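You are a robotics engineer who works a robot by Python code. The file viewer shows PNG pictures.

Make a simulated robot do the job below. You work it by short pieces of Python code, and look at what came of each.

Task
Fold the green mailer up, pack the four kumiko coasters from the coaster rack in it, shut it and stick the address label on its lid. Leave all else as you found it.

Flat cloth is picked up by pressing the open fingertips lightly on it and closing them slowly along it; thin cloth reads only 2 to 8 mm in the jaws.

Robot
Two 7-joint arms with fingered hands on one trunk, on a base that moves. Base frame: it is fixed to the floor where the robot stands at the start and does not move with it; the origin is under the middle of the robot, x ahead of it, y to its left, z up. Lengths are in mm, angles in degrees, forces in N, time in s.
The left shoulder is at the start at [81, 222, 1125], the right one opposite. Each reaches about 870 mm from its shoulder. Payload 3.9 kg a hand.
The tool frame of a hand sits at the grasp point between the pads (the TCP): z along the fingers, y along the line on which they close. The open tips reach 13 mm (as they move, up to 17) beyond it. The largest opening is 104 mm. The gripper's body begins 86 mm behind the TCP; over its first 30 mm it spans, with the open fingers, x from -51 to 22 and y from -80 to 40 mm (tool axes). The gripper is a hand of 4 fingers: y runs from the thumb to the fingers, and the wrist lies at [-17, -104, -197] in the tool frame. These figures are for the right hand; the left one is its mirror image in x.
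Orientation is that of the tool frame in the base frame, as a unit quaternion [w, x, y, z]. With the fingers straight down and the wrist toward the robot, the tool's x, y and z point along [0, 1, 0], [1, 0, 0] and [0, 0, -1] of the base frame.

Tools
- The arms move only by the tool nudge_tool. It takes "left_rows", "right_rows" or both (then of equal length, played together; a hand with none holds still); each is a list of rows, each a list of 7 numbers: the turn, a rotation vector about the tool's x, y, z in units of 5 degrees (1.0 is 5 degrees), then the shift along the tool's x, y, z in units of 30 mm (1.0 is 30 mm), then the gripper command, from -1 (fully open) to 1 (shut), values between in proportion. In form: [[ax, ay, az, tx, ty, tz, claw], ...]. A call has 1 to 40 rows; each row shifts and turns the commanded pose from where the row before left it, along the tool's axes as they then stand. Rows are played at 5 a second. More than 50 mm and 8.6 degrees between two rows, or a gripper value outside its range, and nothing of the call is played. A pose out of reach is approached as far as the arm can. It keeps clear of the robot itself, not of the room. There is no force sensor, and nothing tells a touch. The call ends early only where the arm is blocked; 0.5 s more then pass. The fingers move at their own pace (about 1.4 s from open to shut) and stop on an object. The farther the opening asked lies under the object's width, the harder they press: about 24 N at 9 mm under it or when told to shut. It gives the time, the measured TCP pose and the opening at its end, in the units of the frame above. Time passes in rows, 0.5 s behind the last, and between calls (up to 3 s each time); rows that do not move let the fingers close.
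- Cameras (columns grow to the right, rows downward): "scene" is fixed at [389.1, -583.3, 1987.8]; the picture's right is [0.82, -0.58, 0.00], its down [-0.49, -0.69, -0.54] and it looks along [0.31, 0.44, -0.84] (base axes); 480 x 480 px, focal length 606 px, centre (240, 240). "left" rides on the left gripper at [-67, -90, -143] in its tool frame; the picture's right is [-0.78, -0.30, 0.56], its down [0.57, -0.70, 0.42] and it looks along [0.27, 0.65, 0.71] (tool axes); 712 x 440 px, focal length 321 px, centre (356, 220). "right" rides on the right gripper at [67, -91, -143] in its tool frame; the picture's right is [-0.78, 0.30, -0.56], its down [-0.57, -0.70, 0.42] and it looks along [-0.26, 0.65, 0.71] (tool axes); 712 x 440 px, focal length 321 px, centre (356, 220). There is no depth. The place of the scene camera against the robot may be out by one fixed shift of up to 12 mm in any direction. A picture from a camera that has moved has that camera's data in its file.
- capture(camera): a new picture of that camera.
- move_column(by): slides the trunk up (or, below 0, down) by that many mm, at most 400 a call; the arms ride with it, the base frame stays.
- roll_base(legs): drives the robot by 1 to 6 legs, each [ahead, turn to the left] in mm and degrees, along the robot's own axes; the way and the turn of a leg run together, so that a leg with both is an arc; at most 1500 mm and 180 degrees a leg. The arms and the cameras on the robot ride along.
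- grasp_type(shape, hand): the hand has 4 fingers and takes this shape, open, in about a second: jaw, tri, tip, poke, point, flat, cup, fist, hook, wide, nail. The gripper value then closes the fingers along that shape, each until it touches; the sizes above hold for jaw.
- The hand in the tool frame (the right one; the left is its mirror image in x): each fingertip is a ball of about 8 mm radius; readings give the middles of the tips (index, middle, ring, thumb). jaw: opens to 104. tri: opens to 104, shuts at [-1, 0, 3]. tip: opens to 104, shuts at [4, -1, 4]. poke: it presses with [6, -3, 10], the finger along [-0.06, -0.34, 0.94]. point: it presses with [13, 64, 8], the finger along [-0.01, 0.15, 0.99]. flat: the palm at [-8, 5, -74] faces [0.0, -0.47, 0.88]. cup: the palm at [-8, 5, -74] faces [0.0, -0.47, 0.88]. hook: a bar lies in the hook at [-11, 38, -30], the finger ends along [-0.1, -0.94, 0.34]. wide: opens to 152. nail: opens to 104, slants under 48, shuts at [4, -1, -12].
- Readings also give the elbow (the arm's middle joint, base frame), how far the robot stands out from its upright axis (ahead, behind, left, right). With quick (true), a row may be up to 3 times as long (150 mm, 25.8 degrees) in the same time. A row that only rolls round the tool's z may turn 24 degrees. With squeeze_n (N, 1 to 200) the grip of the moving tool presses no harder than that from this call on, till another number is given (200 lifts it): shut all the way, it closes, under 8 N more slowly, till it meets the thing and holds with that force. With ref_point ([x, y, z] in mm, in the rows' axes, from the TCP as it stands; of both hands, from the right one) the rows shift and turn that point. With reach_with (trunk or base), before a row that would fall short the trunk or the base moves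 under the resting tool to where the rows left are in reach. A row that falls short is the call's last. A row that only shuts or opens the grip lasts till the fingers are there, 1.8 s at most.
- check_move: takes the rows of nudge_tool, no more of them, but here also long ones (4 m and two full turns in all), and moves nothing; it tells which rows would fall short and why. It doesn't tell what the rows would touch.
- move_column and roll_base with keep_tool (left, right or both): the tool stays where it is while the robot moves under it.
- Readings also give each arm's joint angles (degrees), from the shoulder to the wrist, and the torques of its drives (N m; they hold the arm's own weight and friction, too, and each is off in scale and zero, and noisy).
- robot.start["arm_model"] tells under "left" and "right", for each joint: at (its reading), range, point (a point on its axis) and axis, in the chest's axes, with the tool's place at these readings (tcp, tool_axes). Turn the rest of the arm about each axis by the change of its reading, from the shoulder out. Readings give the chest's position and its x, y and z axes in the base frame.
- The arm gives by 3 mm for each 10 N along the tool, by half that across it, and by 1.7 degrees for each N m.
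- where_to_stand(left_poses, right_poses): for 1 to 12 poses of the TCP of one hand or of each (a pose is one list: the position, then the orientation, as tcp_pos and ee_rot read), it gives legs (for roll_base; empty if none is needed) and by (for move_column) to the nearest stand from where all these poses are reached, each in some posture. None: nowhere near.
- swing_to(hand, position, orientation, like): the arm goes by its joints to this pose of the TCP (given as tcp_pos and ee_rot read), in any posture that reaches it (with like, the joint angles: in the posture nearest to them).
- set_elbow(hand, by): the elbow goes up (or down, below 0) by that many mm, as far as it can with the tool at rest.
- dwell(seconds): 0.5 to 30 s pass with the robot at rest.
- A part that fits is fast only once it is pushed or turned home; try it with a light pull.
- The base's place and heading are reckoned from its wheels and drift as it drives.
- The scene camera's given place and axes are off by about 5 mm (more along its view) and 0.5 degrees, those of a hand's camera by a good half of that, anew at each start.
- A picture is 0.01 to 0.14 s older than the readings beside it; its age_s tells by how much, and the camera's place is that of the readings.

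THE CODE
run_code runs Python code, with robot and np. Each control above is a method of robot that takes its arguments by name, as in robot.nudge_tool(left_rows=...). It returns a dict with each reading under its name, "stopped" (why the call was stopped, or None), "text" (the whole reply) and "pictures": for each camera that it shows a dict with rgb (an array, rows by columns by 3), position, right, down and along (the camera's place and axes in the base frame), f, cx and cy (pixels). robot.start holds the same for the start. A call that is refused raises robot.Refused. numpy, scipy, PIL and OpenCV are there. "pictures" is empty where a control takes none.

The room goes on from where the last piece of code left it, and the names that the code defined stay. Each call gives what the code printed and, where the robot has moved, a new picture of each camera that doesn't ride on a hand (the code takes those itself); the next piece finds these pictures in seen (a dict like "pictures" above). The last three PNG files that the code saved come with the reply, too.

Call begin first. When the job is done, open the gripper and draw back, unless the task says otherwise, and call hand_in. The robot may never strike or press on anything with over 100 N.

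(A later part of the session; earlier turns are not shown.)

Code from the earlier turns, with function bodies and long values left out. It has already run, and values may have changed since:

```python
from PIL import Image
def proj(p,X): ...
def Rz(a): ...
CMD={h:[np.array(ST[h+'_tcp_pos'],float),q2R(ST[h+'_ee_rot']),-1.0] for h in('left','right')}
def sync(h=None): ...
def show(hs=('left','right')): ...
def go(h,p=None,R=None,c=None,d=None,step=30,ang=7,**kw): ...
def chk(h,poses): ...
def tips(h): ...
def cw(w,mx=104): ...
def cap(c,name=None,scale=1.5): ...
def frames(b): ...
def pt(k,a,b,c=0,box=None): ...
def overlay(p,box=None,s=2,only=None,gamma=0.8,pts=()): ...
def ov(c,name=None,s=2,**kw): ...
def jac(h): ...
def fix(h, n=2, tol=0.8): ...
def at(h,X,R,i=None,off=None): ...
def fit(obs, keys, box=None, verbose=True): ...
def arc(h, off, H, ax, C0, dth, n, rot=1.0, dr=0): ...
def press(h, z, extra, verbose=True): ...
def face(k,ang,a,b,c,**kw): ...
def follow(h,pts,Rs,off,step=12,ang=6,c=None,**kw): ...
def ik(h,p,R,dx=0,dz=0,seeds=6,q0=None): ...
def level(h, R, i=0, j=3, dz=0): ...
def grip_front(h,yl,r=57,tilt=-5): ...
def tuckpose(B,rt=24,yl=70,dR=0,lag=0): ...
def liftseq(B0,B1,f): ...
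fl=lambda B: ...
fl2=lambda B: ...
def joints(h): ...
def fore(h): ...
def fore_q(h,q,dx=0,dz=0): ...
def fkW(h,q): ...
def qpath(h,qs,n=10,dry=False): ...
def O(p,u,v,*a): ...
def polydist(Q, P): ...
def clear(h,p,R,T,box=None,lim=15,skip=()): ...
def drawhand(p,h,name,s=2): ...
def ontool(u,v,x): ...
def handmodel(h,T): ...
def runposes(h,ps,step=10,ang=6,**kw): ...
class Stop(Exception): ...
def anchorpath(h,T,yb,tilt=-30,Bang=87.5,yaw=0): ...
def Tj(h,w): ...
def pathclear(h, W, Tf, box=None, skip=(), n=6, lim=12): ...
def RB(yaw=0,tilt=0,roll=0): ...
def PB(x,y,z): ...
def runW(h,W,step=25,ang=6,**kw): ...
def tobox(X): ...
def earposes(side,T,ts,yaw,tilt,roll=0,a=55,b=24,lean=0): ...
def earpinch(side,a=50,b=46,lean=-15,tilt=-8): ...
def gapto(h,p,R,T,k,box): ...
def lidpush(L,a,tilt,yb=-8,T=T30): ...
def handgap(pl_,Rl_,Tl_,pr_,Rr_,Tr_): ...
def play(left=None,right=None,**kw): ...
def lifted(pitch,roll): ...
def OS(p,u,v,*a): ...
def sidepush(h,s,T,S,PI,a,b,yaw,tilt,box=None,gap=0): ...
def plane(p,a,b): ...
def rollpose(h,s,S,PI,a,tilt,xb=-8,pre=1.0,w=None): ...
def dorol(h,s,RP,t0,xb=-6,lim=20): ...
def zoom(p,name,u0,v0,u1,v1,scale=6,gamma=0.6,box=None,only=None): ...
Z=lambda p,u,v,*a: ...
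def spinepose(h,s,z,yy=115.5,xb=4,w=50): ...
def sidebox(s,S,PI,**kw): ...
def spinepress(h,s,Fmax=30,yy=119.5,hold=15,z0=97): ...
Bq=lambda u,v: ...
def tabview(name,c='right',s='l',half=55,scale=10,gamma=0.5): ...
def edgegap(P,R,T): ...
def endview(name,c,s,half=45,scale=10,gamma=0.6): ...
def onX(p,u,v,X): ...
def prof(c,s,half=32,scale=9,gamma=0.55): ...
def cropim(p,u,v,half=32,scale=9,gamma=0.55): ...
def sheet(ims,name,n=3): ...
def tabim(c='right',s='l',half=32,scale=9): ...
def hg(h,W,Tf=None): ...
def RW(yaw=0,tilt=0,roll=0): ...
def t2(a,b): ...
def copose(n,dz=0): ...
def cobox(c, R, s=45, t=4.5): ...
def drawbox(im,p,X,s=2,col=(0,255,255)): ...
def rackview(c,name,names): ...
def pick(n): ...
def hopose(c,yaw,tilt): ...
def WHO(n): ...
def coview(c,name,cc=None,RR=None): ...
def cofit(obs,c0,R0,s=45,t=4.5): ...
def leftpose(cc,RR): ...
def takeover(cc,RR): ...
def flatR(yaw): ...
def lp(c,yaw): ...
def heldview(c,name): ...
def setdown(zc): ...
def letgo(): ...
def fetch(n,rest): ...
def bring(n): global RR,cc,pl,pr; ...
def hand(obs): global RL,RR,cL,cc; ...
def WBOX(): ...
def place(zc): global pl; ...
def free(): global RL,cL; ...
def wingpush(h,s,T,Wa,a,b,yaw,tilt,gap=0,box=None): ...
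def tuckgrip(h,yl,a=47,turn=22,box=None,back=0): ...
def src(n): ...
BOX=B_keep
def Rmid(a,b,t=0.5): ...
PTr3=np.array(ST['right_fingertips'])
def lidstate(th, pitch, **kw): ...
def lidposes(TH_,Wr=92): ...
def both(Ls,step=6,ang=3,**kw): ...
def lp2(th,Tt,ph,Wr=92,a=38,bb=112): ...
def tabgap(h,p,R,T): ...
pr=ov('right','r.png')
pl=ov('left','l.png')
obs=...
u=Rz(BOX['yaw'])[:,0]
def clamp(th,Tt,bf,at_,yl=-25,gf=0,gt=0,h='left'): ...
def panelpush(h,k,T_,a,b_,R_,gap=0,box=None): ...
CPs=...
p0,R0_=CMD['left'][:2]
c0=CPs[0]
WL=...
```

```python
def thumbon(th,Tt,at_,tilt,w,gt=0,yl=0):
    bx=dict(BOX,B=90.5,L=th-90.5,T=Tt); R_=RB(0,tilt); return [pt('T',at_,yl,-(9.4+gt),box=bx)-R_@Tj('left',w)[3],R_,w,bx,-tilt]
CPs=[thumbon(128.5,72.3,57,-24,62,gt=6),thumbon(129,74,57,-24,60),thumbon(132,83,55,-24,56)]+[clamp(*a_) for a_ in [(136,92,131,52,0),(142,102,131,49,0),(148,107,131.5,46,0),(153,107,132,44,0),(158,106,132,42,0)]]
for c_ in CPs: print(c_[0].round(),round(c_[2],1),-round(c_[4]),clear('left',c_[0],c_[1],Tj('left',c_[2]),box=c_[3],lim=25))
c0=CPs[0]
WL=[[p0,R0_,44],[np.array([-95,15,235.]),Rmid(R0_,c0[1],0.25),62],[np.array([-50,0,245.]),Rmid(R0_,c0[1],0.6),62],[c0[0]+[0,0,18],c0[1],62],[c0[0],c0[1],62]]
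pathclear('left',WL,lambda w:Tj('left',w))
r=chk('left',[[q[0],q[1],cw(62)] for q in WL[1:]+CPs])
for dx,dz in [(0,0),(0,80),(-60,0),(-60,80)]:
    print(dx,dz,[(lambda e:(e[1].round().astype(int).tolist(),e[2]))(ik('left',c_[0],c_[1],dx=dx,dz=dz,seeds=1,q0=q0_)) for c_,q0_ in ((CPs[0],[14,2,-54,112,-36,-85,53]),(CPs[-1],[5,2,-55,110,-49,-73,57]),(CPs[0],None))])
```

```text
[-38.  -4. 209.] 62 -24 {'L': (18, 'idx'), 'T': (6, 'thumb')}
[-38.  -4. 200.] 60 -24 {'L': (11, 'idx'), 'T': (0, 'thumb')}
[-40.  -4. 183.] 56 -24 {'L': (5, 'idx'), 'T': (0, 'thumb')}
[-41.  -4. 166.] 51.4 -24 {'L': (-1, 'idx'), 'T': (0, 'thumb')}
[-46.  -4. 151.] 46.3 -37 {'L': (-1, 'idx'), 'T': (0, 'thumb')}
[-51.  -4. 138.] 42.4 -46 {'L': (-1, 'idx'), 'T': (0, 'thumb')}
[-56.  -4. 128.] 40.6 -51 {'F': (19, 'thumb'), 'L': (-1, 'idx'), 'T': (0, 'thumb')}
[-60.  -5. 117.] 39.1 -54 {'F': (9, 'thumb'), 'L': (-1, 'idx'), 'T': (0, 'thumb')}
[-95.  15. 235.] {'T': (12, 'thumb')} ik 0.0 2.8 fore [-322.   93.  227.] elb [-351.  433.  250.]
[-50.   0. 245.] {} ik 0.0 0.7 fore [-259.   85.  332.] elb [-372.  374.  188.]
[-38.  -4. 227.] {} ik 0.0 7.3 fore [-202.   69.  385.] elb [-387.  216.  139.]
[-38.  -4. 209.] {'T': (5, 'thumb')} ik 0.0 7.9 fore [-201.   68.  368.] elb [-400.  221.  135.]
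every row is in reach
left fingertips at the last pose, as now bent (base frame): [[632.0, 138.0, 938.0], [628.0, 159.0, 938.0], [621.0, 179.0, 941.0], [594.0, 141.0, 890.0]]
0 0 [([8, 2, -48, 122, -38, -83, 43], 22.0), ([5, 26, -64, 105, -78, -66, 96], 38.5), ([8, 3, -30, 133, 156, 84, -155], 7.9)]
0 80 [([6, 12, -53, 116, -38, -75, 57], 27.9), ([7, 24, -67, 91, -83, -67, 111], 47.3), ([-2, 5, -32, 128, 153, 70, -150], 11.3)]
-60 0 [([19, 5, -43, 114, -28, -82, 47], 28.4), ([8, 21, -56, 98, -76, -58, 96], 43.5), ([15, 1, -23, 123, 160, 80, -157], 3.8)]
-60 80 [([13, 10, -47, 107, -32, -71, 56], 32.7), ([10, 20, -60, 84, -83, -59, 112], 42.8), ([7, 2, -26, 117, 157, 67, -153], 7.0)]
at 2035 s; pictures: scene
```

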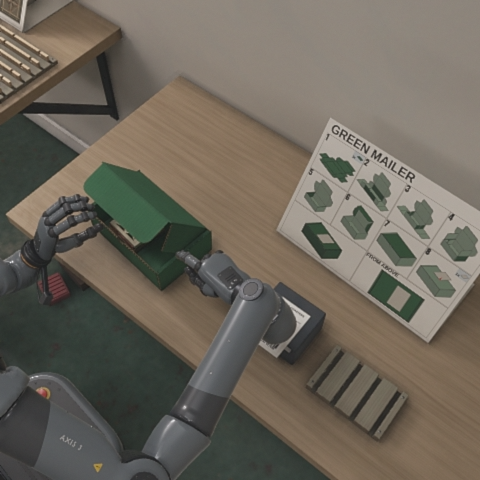

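```python
WL[1][0]=np.array([-110,15,235.]); WL[2][0]=np.array([-55,0,250.])
r=chk('left',[[q[0],q[1],cw(62)] for q in WL[1:]]); assert 'every row' in r['text']
runW('left',WL[1:4],step=15); fix('left'); runW('left',WL[4:],step=8); fix('left')
f=frames(BOX)
print('tips T',((tips('left')-f['T'][:3,3])@f['T'][:3,:3]).round(1)[3],'L',((tips('left')-f['L'][:3,3])@f['L'][:3,:3]).round(1)[:3])
pr=ov('right','r.png'); pl=ov('left','l.png'); show()
```

```text
every row is in reach
left fingertips at the last pose, as now bent (base frame): [[661.0, 144.0, 1017.0], [657.0, 164.0, 1017.0], [652.0, 185.0, 1021.0], [604.0, 143.0, 993.0]]
tips T [ 57.7   0.5 -14.7] L [[160.  -10.  -24.6]
 [160.5  11.3 -26.1]
 [164.1  32.8 -26.3]]
left p [-39.2  -5.  207.2] err [-0.9 -0.5 -1.5] rerr [-0.  -0.1 -0.1] w 62.0 q [  17.1   13.8  -32.6  132.2  163.1   89.8 -143.7]
right p [ -31.2 -216.3  124.8] err [0.9 1.  0.6] rerr [ 0.  -0.2 -0.4] w 96.1 q [ 12.7  57.6 -12.   97.4 124.6 -70.4 -75.8]
t 2042.3 stopped None
at 2042 s; pictures: scene, r.png, l.png
```

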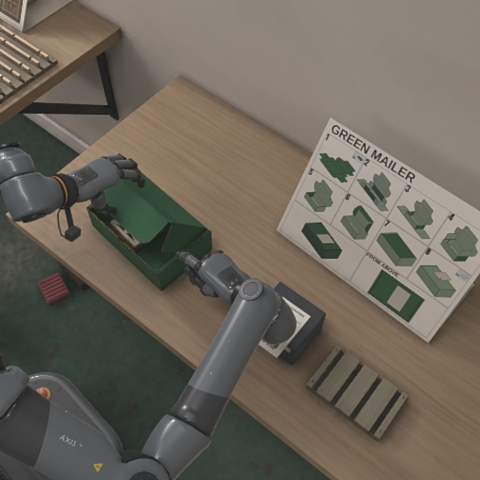

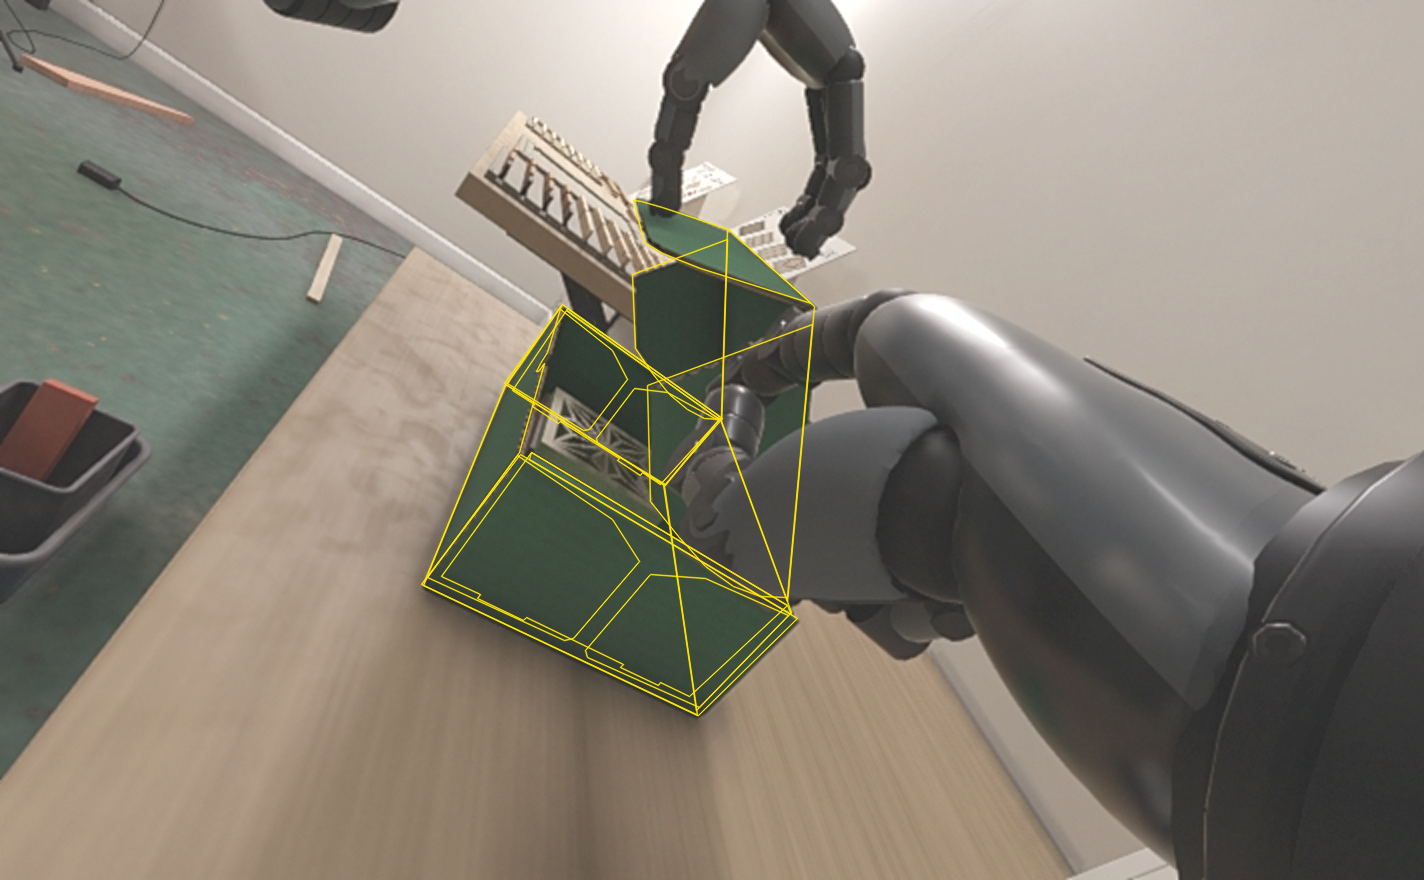

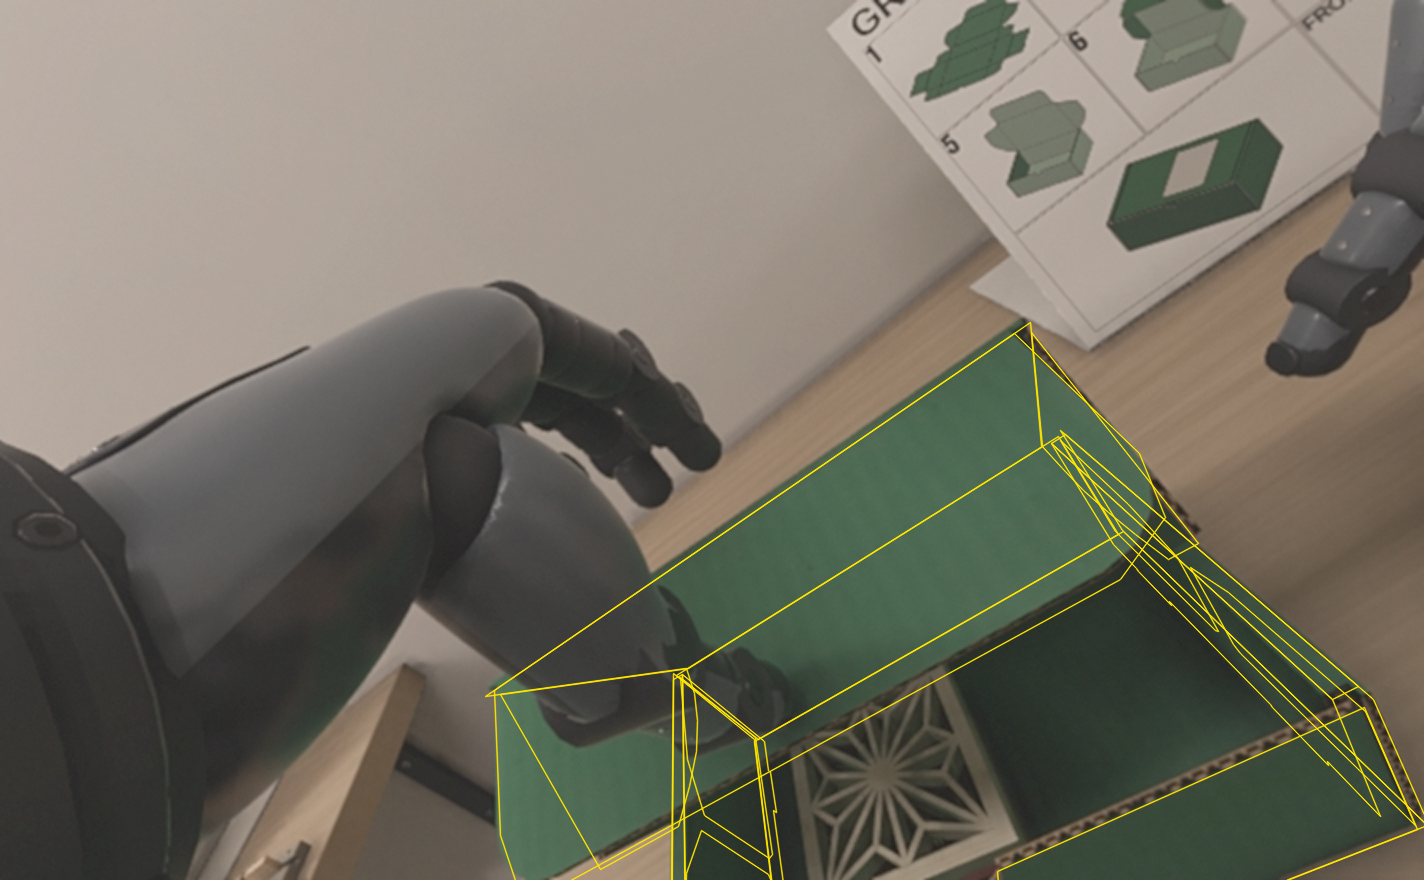

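```python
runW('left',[[c_[0],c_[1],c_[2]-(0 if i<2 else 1.5)] for i,c_ in enumerate(CPs[1:5])],step=4,ang=3)
bx=CPs[4][3]; f=frames(bx)
print('tips T',((tips('left')-f['T'][:3,3])@f['T'][:3,:3]).round(1)[3],'L',((tips('left')-f['L'][:3,3])@f['L'][:3,:3]).round(1)[:3])
pr=ov('right','r.png',box=bx,only=('floor','F','L','T','Sr')); pl=ov('left','l.png',box=bx,only=('floor','F','L','T','Sr')); show()
```

```text
tips T [49.6 -1.  -7.4] L [[128.6 -10.7  -9.9]
 [130.6  11.1  -9.8]
 [133.2  31.2 -10.9]]
left p [-43.8  -5.9 150.9] err [ 2.1 -1.5 -0.4] rerr [-0.3 -0.1 -0.1] w 45.2 q [   7.3   21.4  -43.8  131.6  144.2   72.3 -128.6]
right p [ -31.5 -216.4  124.9] err [0.7 1.  0.7] rerr [ 0.  -0.2 -0.4] w 96.1 q [ 12.7  57.5 -12.   97.3 124.6 -70.4 -75.8]
t 2046.4 stopped None
at 2046 s; pictures: scene, r.png, l.png
```

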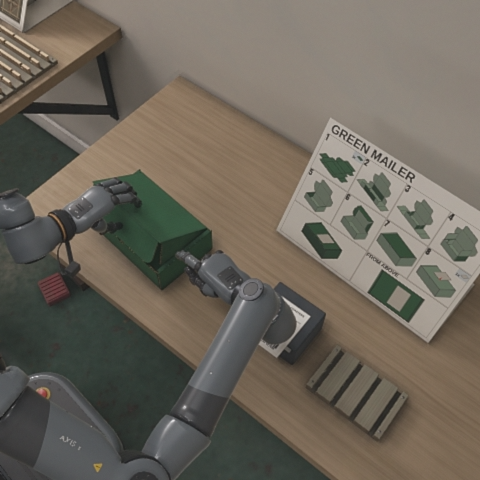

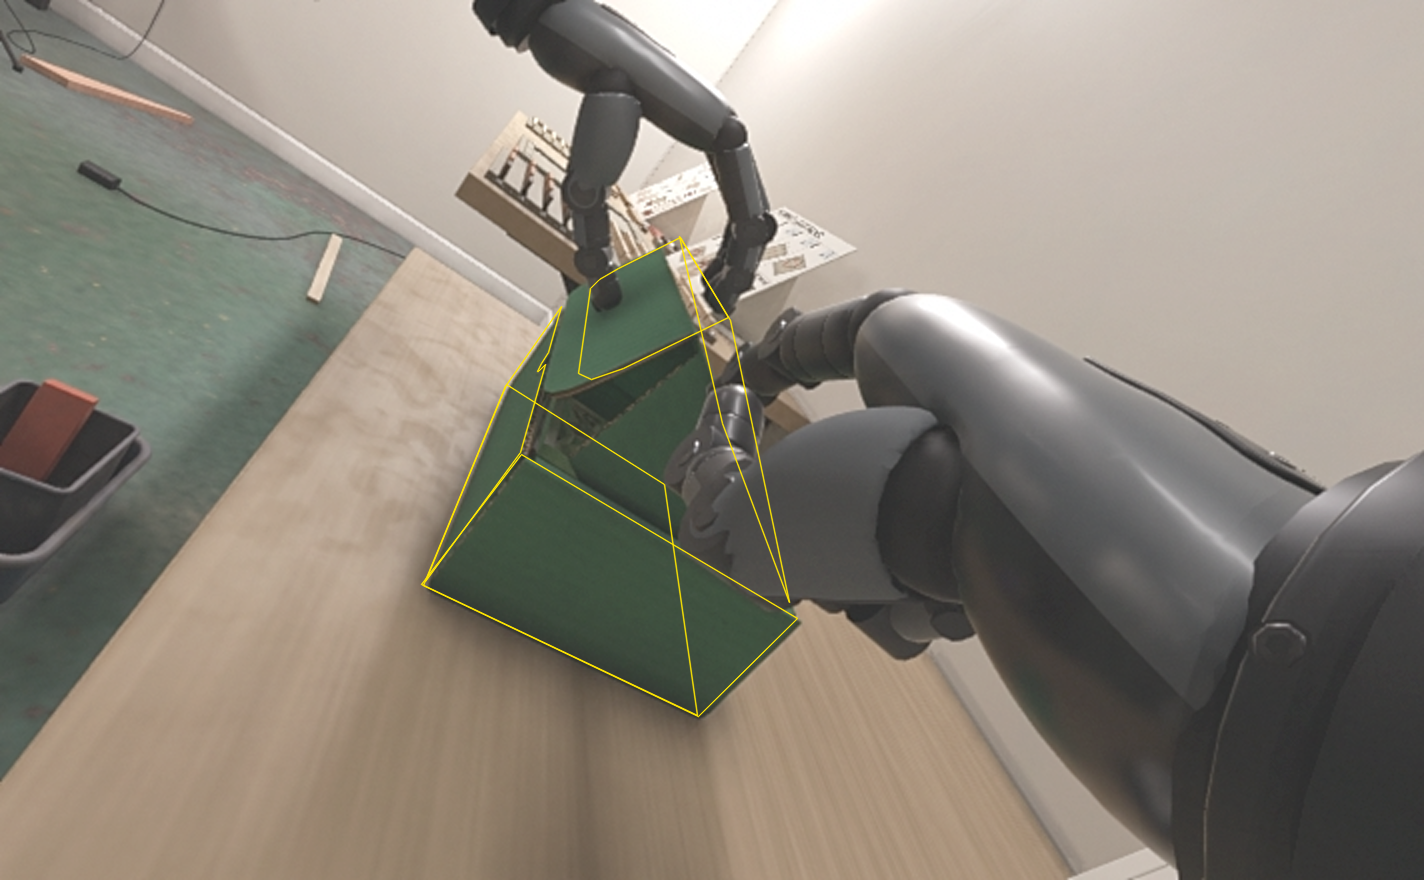

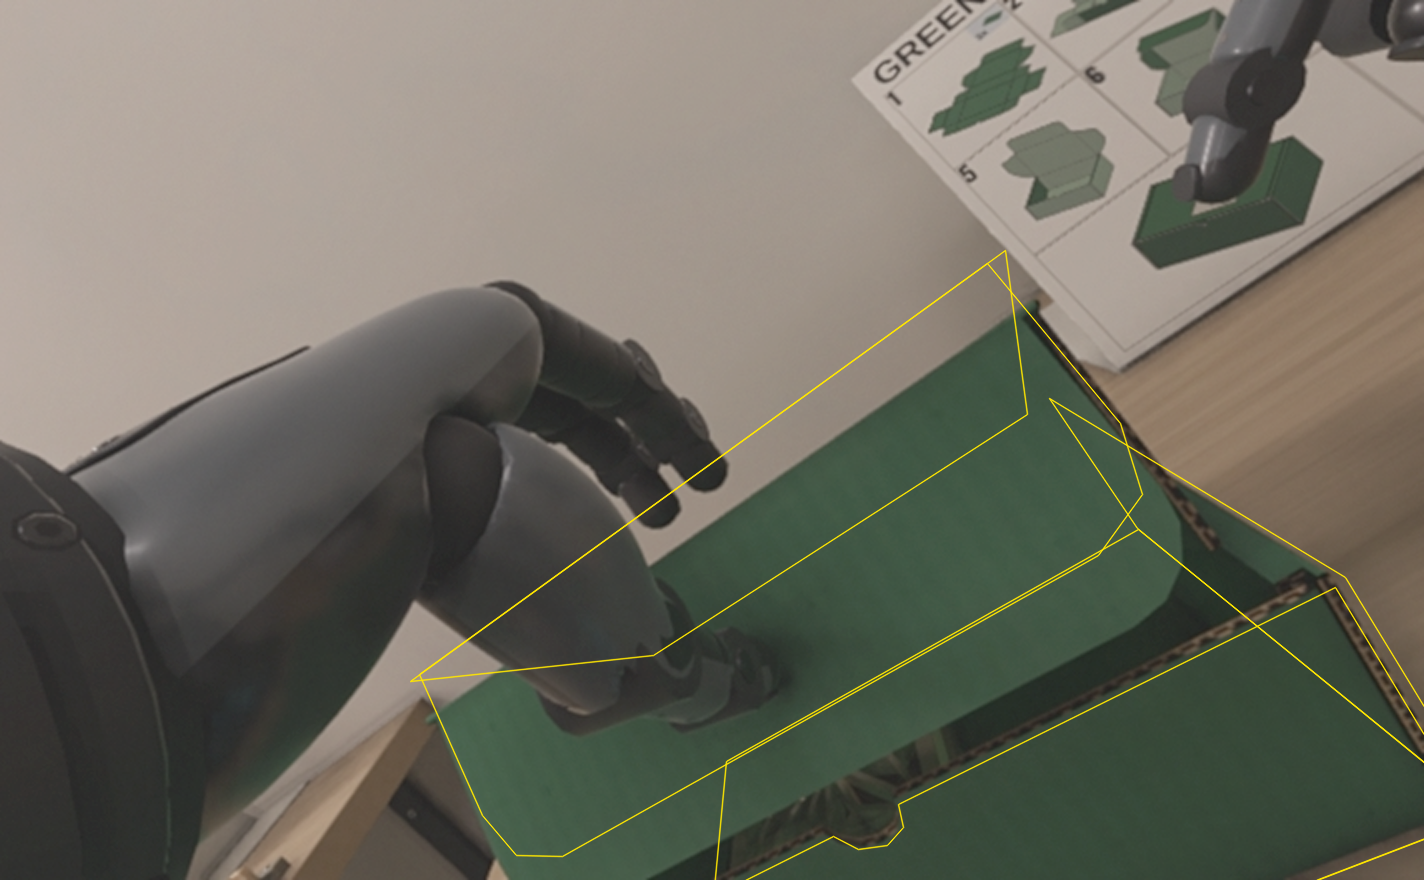

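```python
obs=[O(pr,697,335,'L',150.5,-109.7,-1.4),O(pr,667,250,'L',150.5,109.7,-1.4),O(pr,545,387,'T',69.5,-86,-1.4),O(pr,422,588,'floor',-78,-122.2,-1.4),O(pr,698,717,'floor',78,-122.2,-1.4),O(pr,520,450,'F',76.5,120.8),
O(pl,1035,303,'L',150.5,-109.7,-1.4),O(pl,428,718,'L',150.5,109.7,-1.4),O(pl,1128,628,'T',69.5,-84,-1.4),O(pl,1183,548,'T',50,-104.8,-1.4),O(pl,1325,577,'F',76.5,120.8),O(pl,897,792,'F',76.5,9)]
b=fit(obs[:-1],['x','y','z','yaw','L','T','F'],bx); print('theta',b['B']+b['L'])
f=frames(b); BOX.update(b)
print('tips T',((tips('left')-f['T'][:3,3])@f['T'][:3,:3]).round(1)[3],'L',((tips('left')-f['L'][:3,3])@f['L'][:3,:3]).round(1)[:3])
print('tuck tip',tobox(pt('T',69.5,0,-1.4)).round(1),'wall top inner',tobox(pt('F',76.5,0,1.4)).round(1))
Image.fromarray(overlay(pl,only=('floor','F','L','T'))).save('l.png')
```

```text
{'x': 8.1, 'y': -4.1, 'z': 2.4, 'yaw': -2.4, 'L': 59.6, 'T': 96.7, 'F': 89.2} res [ -5.5  -2.3  -1.4   0.3  -1.5   1.8   0.6  -3.9   1.3   2.5   2.1  -0.4   3.5   4.9   1.8   1.2   4.2   6.   -6.1 -16.8  -1.7   4. ]
theta 150.1
tips T [ 31.7  -5.1 -10.1] L [[129.4 -12.7 -24.4]
 [132.1   8.9 -24. ]
 [135.2  28.9 -25.1]]
tuck tip [-82.5  -0.   90.9] wall top inner [-76.3  -0.   78.9]
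at 2046 s; pictures: l.png
```

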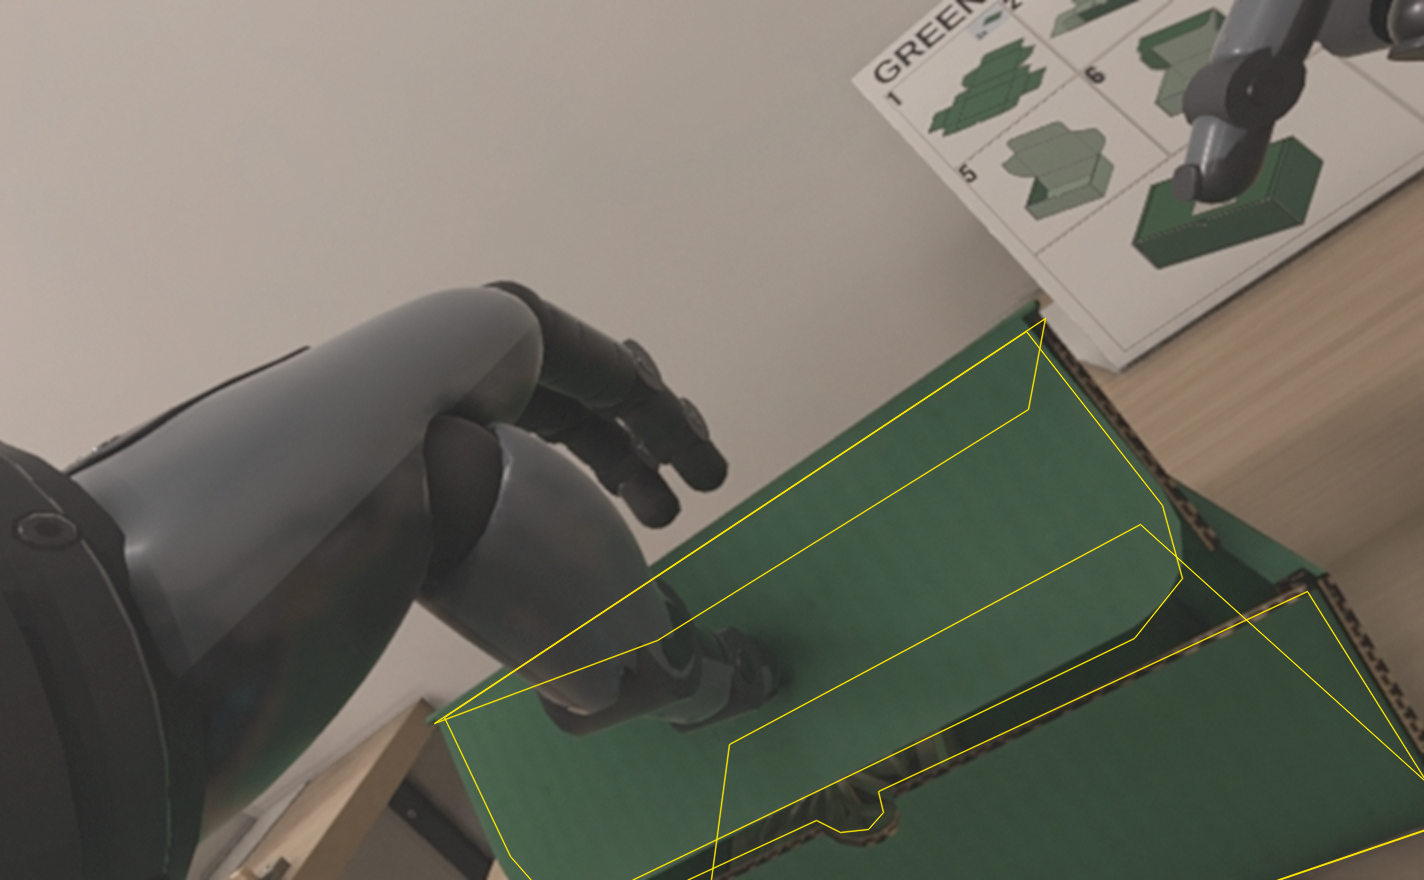

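```python
BOX.update(x=2.8,y=-5.2,z=1.0,yaw=-0.1,F=89)
print(tobox(pr['position']).round(), tobox(pl['position']).round())
d=u*(-77-tobox(pr['position'])[0])+np.array([0,-10,-30.])
p1=CMD['right'][0]+d
print(d.round(),clear('right',p1,CMD['right'][1],PTr3,lim=25))
go('right',p=p1,step=20)
pr=cap('right'); print(tobox(pr['position']).round())
im=overlay(pr,s=5,only=()); c_=proj(pr,pt('F',76.5,60))*5
Image.fromarray(im[max(0,int(c_[1])-500):int(c_[1])+350,max(0,int(c_[0])-450):int(c_[0])+650]).save('z.png'); print(max(0,int(c_[0])-450),max(0,int(c_[1])-500))
```

```text
[-119. -357.  197.] [-209.  -69.  208.]
[ 42. -10. -30.] {}
[ -77. -366.  166.]
787 230
at 2048 s; pictures: scene, z.png
```

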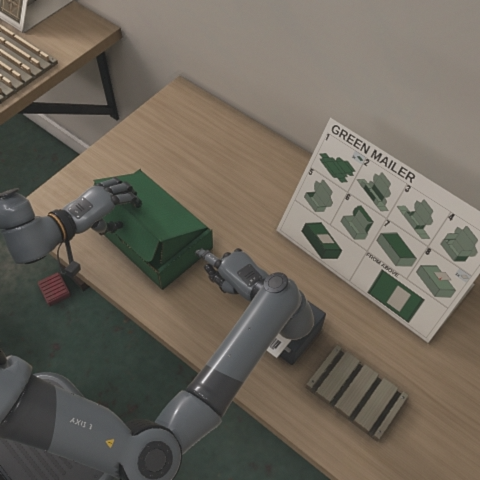

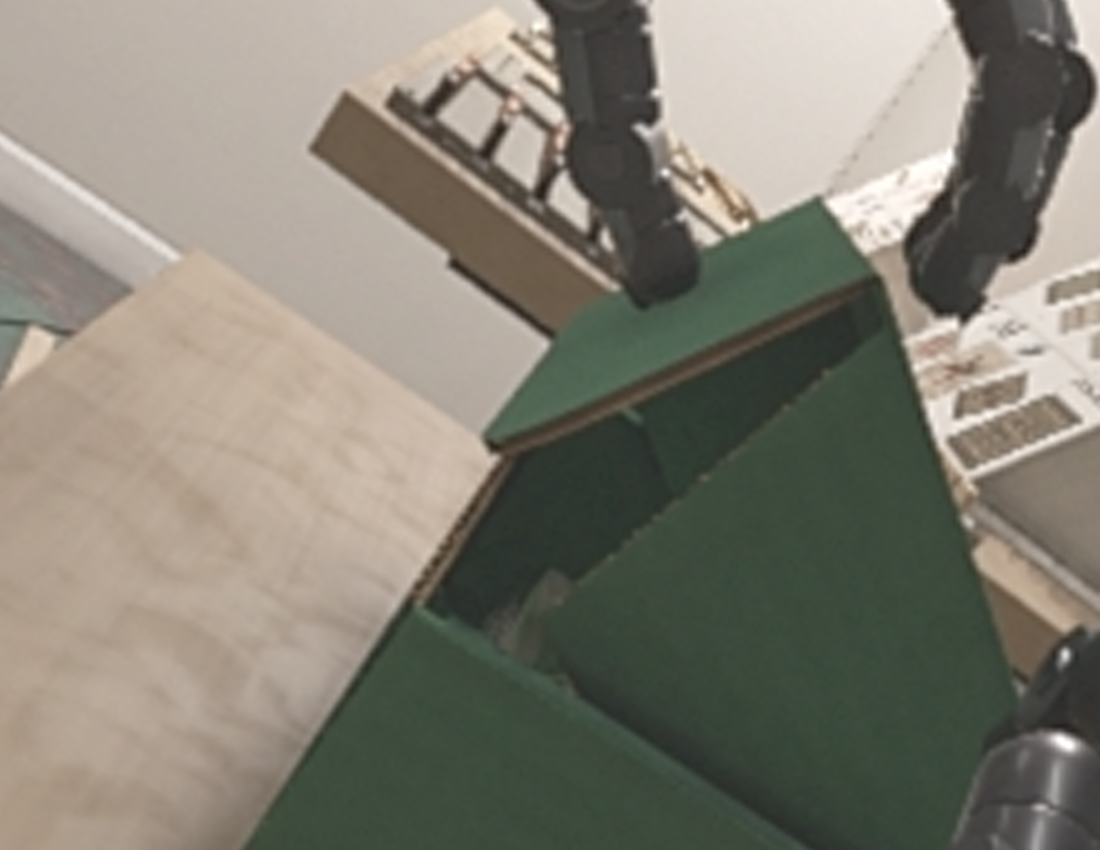

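```python
def Z5(uu,vv,*a,o=(787,230)): return (pr,(uu+o[0])/5,(vv+o[1])/5)+a
obs=[Z5(878,275,'L',150.5,-109.7,-1.4),Z5(822,200,'L',150.5,109.7,-1.4),Z5(487,442,'T',69.5,-86,-1.4),Z5(415,598,'F',76.5,120.8),Z5(548,608,'Wr',67.5,118.5)]
b=fit(obs,['x','z','L','T'],dict(BOX,B=90.5)); print('theta',b['B']+b['L']); BOX.update(b); f=frames(BOX)
print('tips T',((tips('left')-f['T'][:3,3])@f['T'][:3,:3]).round(1)[3],'L',((tips('left')-f['L'][:3,3])@f['L'][:3,:3]).round(1)[:3])
print('tuck tip',tobox(pt('T',69.5,0,-1.4)).round(1),'wall top inner',tobox(pt('F',76.5,0,1.4)).round(1),'thumb',tobox(tips('left')[3]).round(1))
print('thumb px',proj(pr,tips('left')[3])*5-[787,230])
```

```text
{'x': 7.0, 'z': 1.9, 'L': 57.4, 'T': 96.1} res [ 0.9 -1.7 -0.6 -2.2 -0.1  0.1 -0.2  1.3 -0.2  2.1]
theta 147.9
tips T [35.7 -0.5 -8.1] L [[129.6 -10.4 -20.3]
 [131.6  11.3 -20.3]
 [134.1  31.4 -21.7]]
tuck tip [-82.6  -0.   96.8] wall top inner [-76.5   0.   78.4] thumb [-73.8  -0.5 130.1]
thumb px [667.5 262.6]
at 2048 s; pictures: none, as the robot has not moved
```

```python
BOX.update(z=1.5); u=Rz(BOX['yaw'])[:,0]
C2=[clamp(*a_) for a_ in [(148,96,113,37,0,0,-1.3),(148,102,113,39,0,-1,-1.3),(148,108,113,41,0,-1,-1.5)]]
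for c_ in C2: print(c_[0].round(),round(c_[2],1),-round(c_[4]),clear('left',c_[0],c_[1],Tj('left',c_[2]),box=c_[3],lim=20))
r=chk('left',[[q[0],q[1],cw(q[2])] for q in C2]); assert 'every row' in r['text']
sync('left'); CMD['left'][2]=cw(44.8)
runW('left',C2[:1],step=3,ang=2); runW('left',C2[1:],step=2,ang=2)
def sideview(name='z.png'):
    global pr
    pr=cap('right'); im=overlay(pr,s=5,only=()); Image.fromarray(im[230:1080,787:1887]).save(name)
sideview(); show(); print('thumb',tobox(tips('left')[3]).round(1))
```

```text
[-39.  -4. 141.] 46.8 -18 {'L': (-1, 'idx'), 'T': (-2, 'thumb')}
[-38.  -4. 138.] 45.0 -22 {'L': (-2, 'idx'), 'T': (-2, 'thumb')}
[-37.  -4. 136.] 43.5 -27 {'L': (-2, 'idx'), 'T': (-2, 'thumb')}
every row is in reach
left fingertips at the last pose, as now bent (base frame): [[664.0, 141.0, 946.0], [660.0, 162.0, 946.0], [654.0, 182.0, 949.0], [609.0, 141.0, 920.0]]
left p [-40.5  -3.  136.2] err [-4.   1.5  0.2] rerr [-0.1  0.2 -0.1] w 42.2 q [   8.7   18.   -38.2  128.4  155.5   76.2 -135.7]
right p [   9.9 -227.7   93.3] err [ 0.1 -0.3 -0.9] rerr [ 0.  -0.2 -0.4] w 96.1 q [ 21.3  51.1 -15.8  82.5 121.4 -75.2 -80.8]
t 2051.7 stopped None
thumb [-72.3   2.3 119.4]
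at 2052 s; pictures: scene, z.png
```

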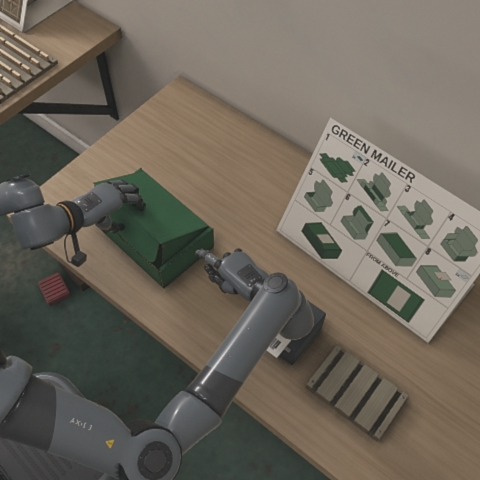

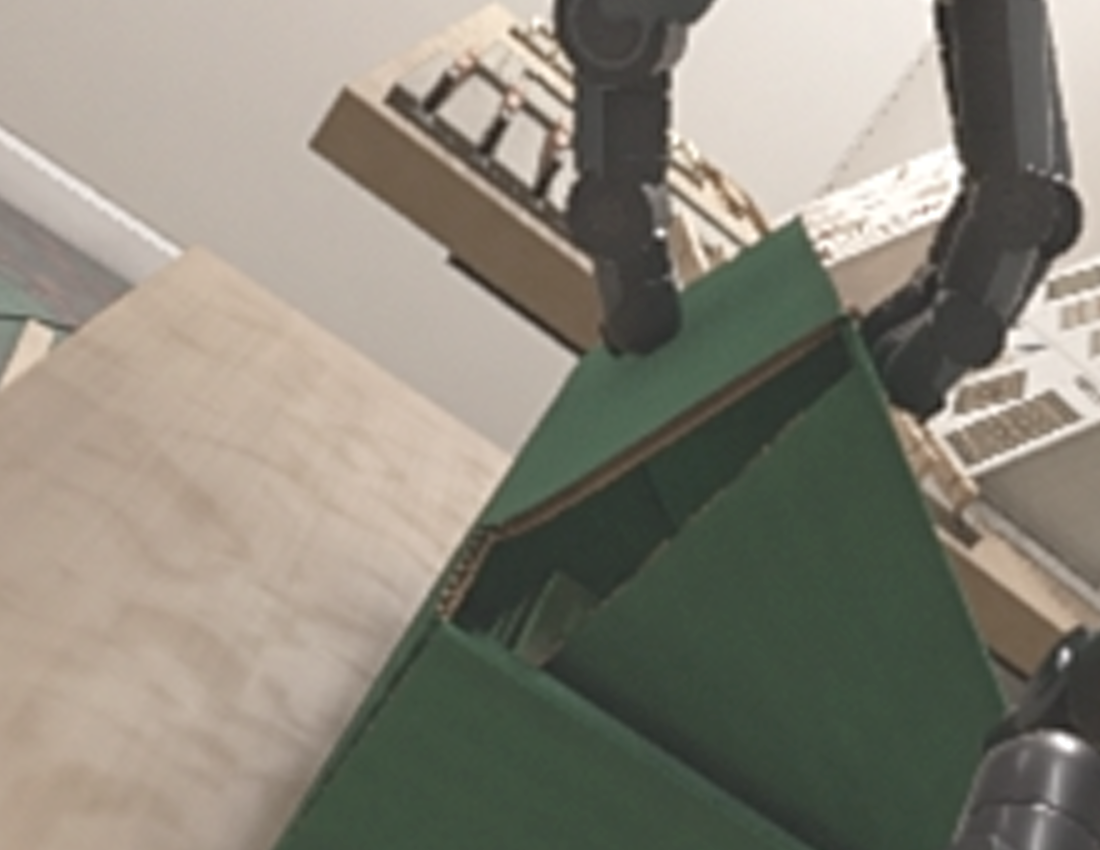

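```python
obs=[Z5(852,312,'L',150.5,-109.7,-1.4),Z5(803,218,'L',150.5,109.7,-1.4),Z5(485,528,'T',69.5,-86,-1.4),Z5(442,612,'F',76.5,120.8),Z5(535,665,'Wr',67.5,118.5)][:4]
b=fit(obs,['x','L','T'],dict(BOX,B=90.5,z=1.9)); print('theta',b['B']+b['L']); BOX.update(b); f=frames(BOX)
print('tips T',((tips('left')-f['T'][:3,3])@f['T'][:3,:3]).round(1)[3],'L',((tips('left')-f['L'][:3,3])@f['L'][:3,:3]).round(1)[:3])
print('tuck tip',tobox(pt('T',69.5,0,-1.4)).round(1),'wall top inner',tobox(pt('F',76.5,0,1.4)).round(1),'thumb',tobox(tips('left')[3]).round(1))
pl=ov('left','l.png',only=('floor','F','L','T')); pr=ov('right','r.png',only=('floor','F','L','T','Sr'))
```

```text
{'x': 10.3, 'L': 61.4, 'T': 99.4} res [-1.1 -0.2 -0.6 -1.3  0.9 -0.7  0.9  1.2]
theta 151.9
tips T [34.8  2.3 -8.8] L [[118.   -6.7 -12.9]
 [119.2  13.6 -11.5]
 [124.   34.2 -11.7]]
tuck tip [-79.7  -0.   84.2] wall top inner [-76.5   0.   78.4] thumb [-75.6   2.3 119.4]
at 2052 s; pictures: l.png, r.png
```

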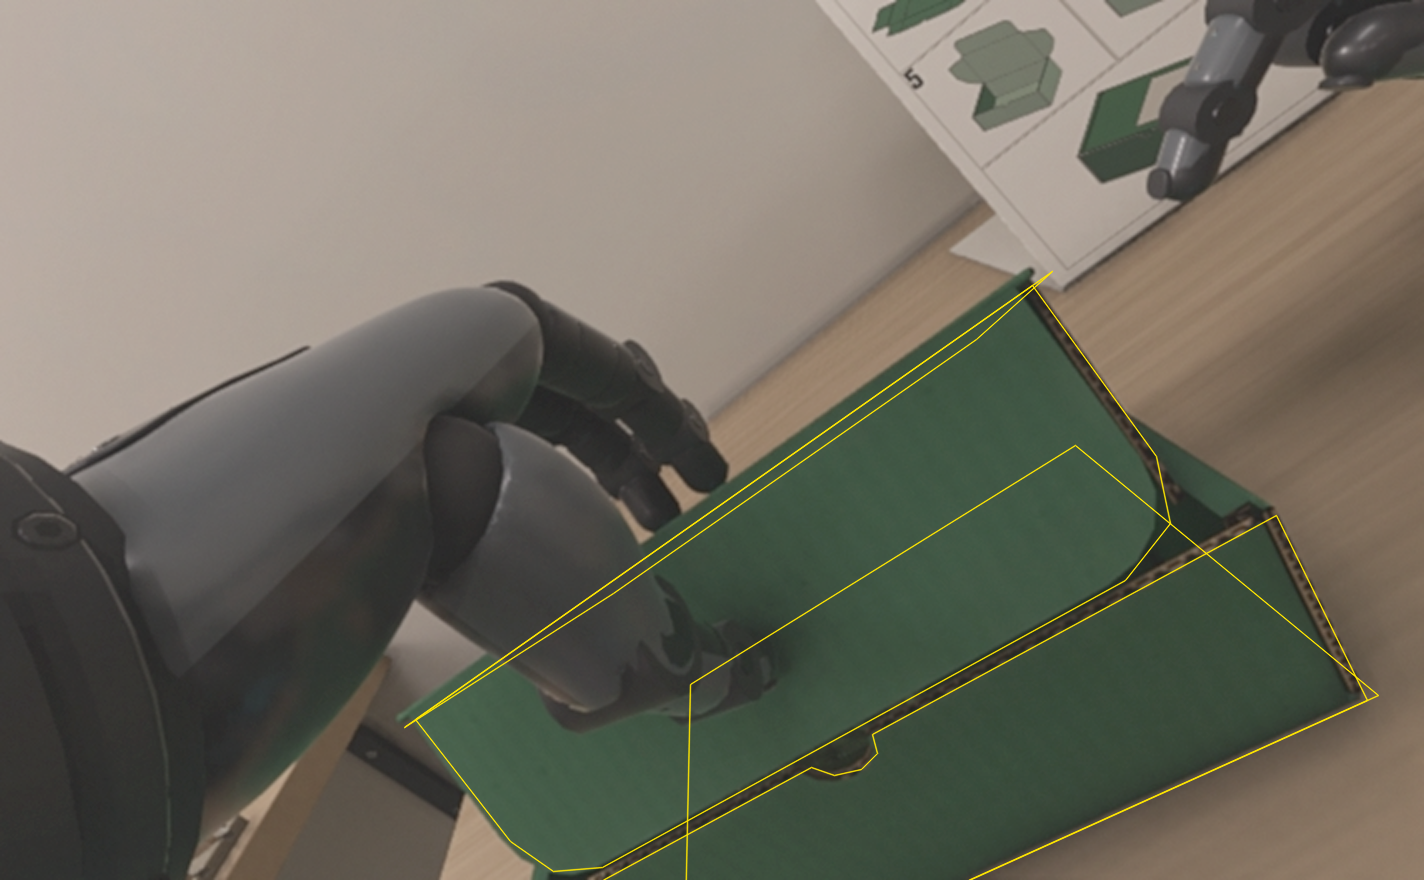

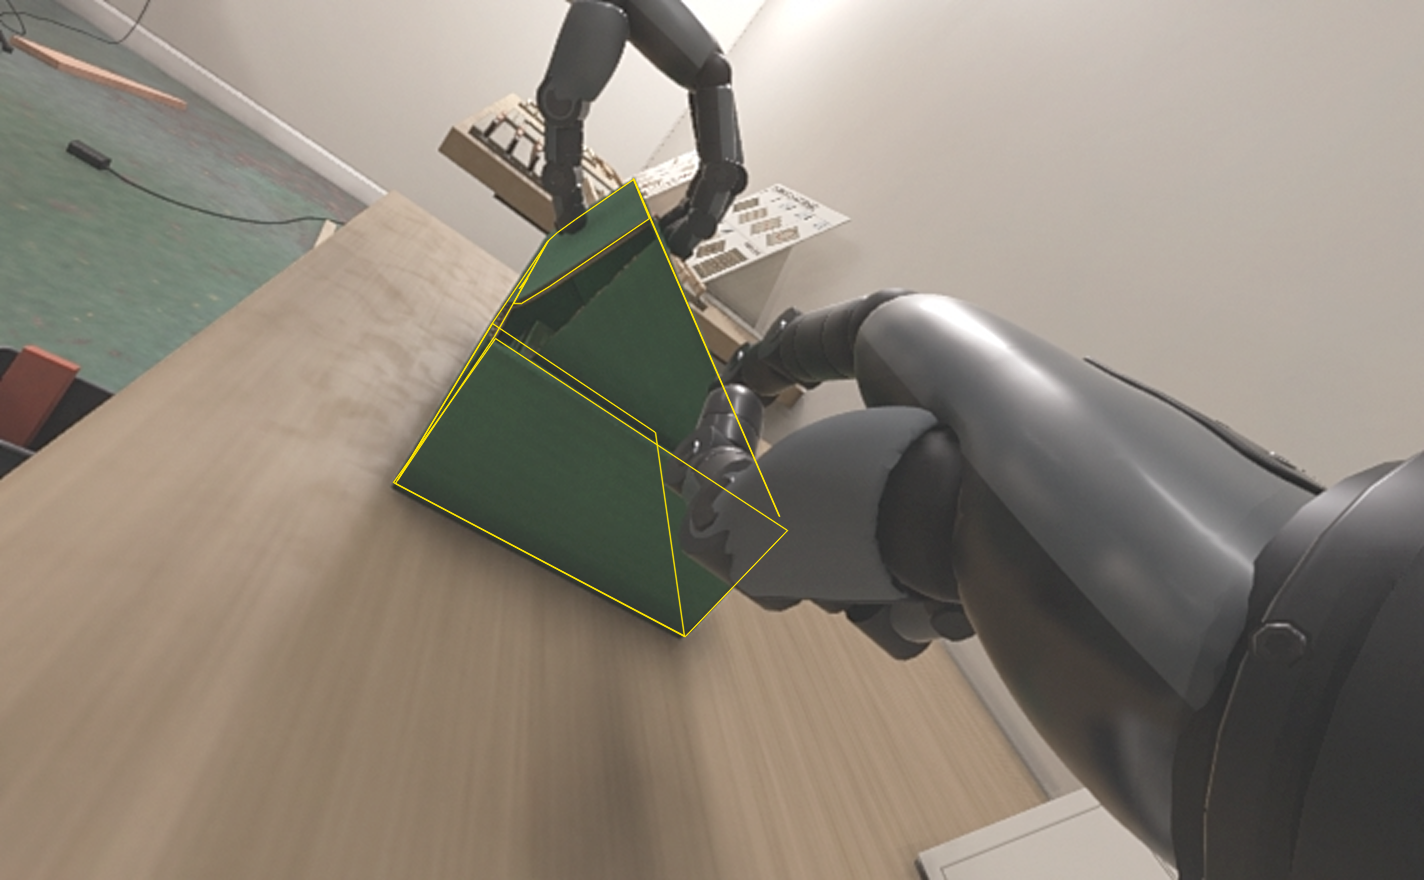

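```python
sync('left'); CMD['left'][2]=cw(43.5)
p0,R0_=CMD['left'][:2]
runW('left',[[p0+[0,0,0.5],R0_,38],[p0+[0,0,1.5],R0_,33]],step=1)
sideview(); show(); print('thumb',tobox(tips('left')[3]).round(1)); pl=ov('left','l.png',only=('F',))
```

```text
left p [-38.9  -3.9 137.8] err [ 1.7 -0.9  0.1] rerr [0. 0. 0.] w 36.4 q [   9.    17.9  -38.2  128.5  155.7   76.5 -135.9]
right p [  10.  -227.7   93.3] err [ 0.2 -0.3 -0.9] rerr [ 0.  -0.2 -0.4] w 96.1 q [ 21.3  51.1 -15.8  82.5 121.4 -75.2 -80.8]
t 2052.8 stopped None
thumb [-71.1   1.  122.9]
at 2053 s; pictures: scene, z.png, l.png
```

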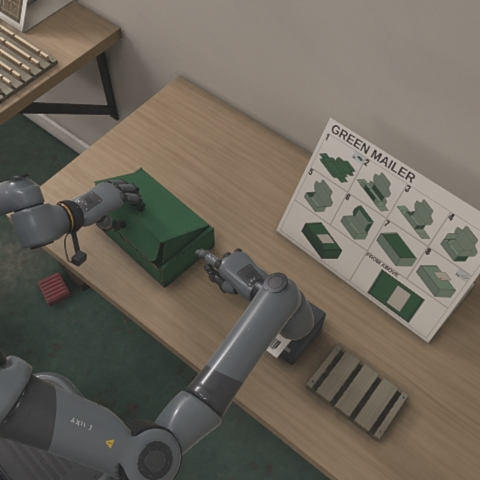

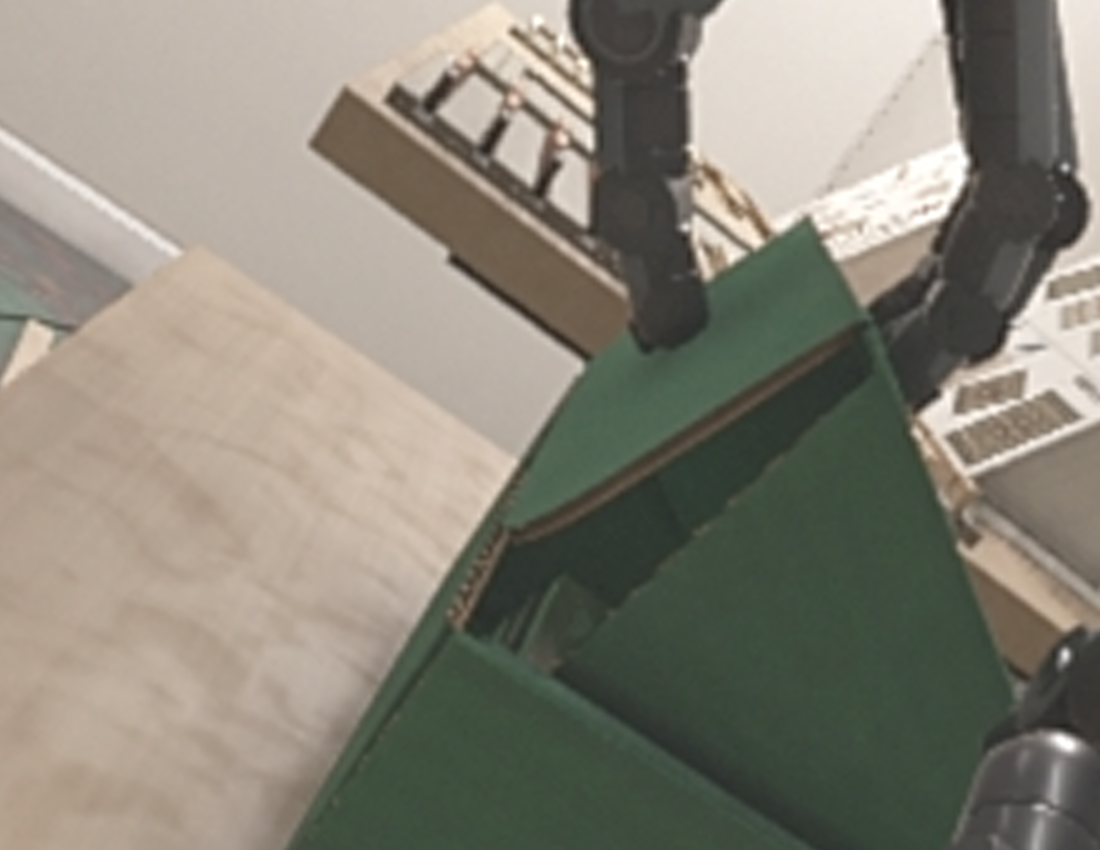

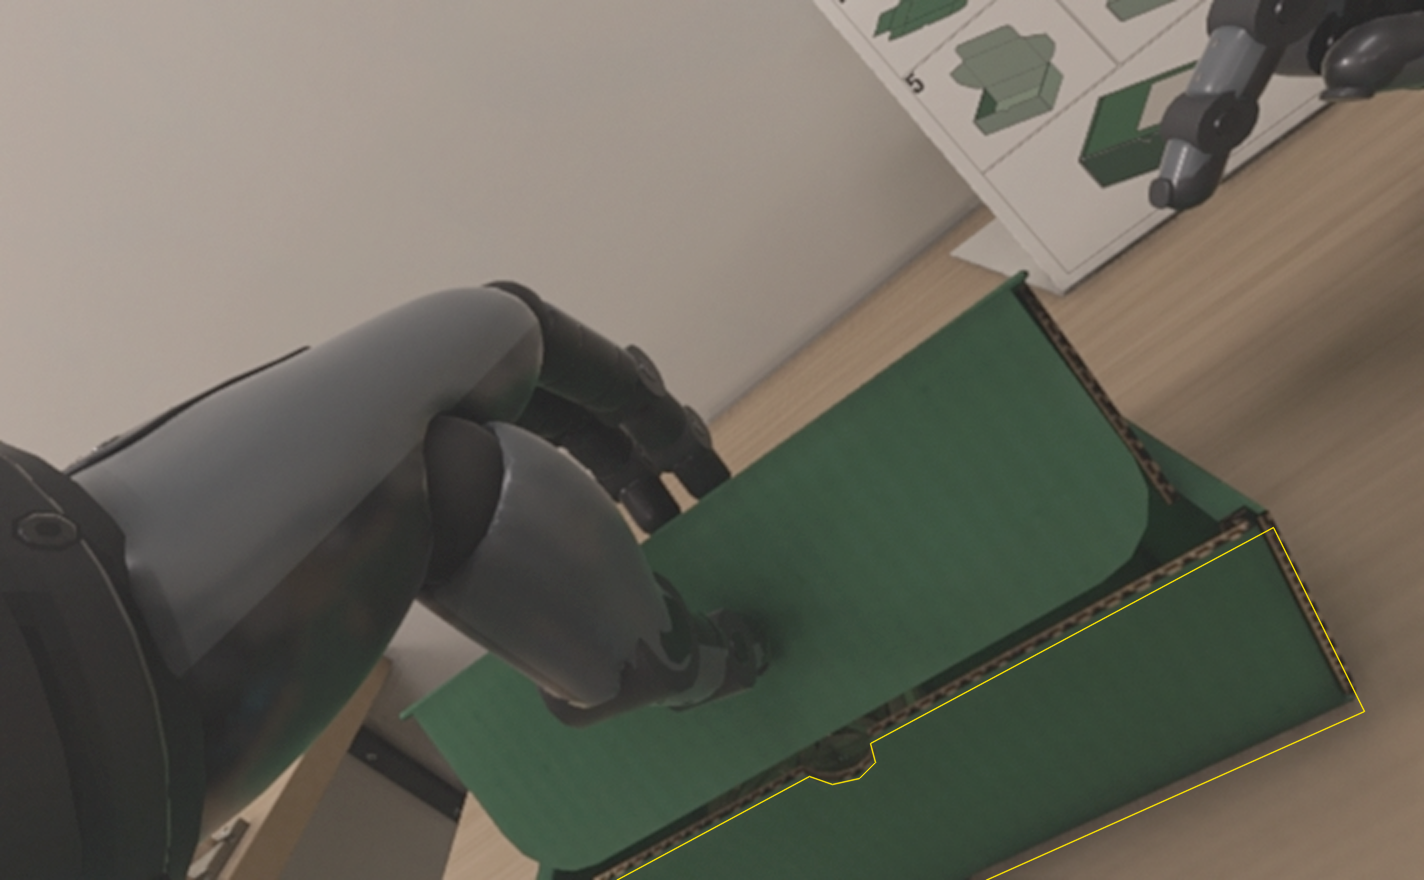

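```python
def sfit(P4):
    obs=[Z5(*P4[0],'L',150.5,-109.7,-1.4),Z5(*P4[1],'L',150.5,109.7,-1.4),Z5(*P4[2],'T',69.5,-86,-1.4),Z5(*P4[3],'F',76.5,120.8)]
    b=fit(obs,['x','L','T'],dict(BOX,B=90.5,z=1.9)); print('theta',b['B']+b['L']); BOX.update(b); f=frames(BOX)
    print('tips T',((tips('left')-f['T'][:3,3])@f['T'][:3,:3]).round(1)[3],'L',((tips('left')-f['L'][:3,3])@f['L'][:3,:3]).round(1)[:3])
    print('tuck tip',tobox(pt('T',69.5,0,-1.4)).round(1),'wall top inner',tobox(pt('F',76.5,0,1.4)).round(1),'thumb',tobox(tips('left')[3]).round(1))
sfit([(872,318),(808,218),(507,530),(457,625)])
```

```text
{'x': 12.7, 'L': 60.8, 'T': 99.8} res [-1.  -0.2  0.7 -0.6  0.3 -0.2  0.6  0.3]
theta 151.3
tips T [32.5  1.  -8. ] L [[121.6  -7.6  -9.7]
 [122.7  11.9 -11. ]
 [126.   33.4 -10.4]]
tuck tip [-79.2   0.   85.7] wall top inner [-76.5   0.   78.4] thumb [-73.5   1.  122.9]
at 2053 s; pictures: none, as the robot has not moved
```

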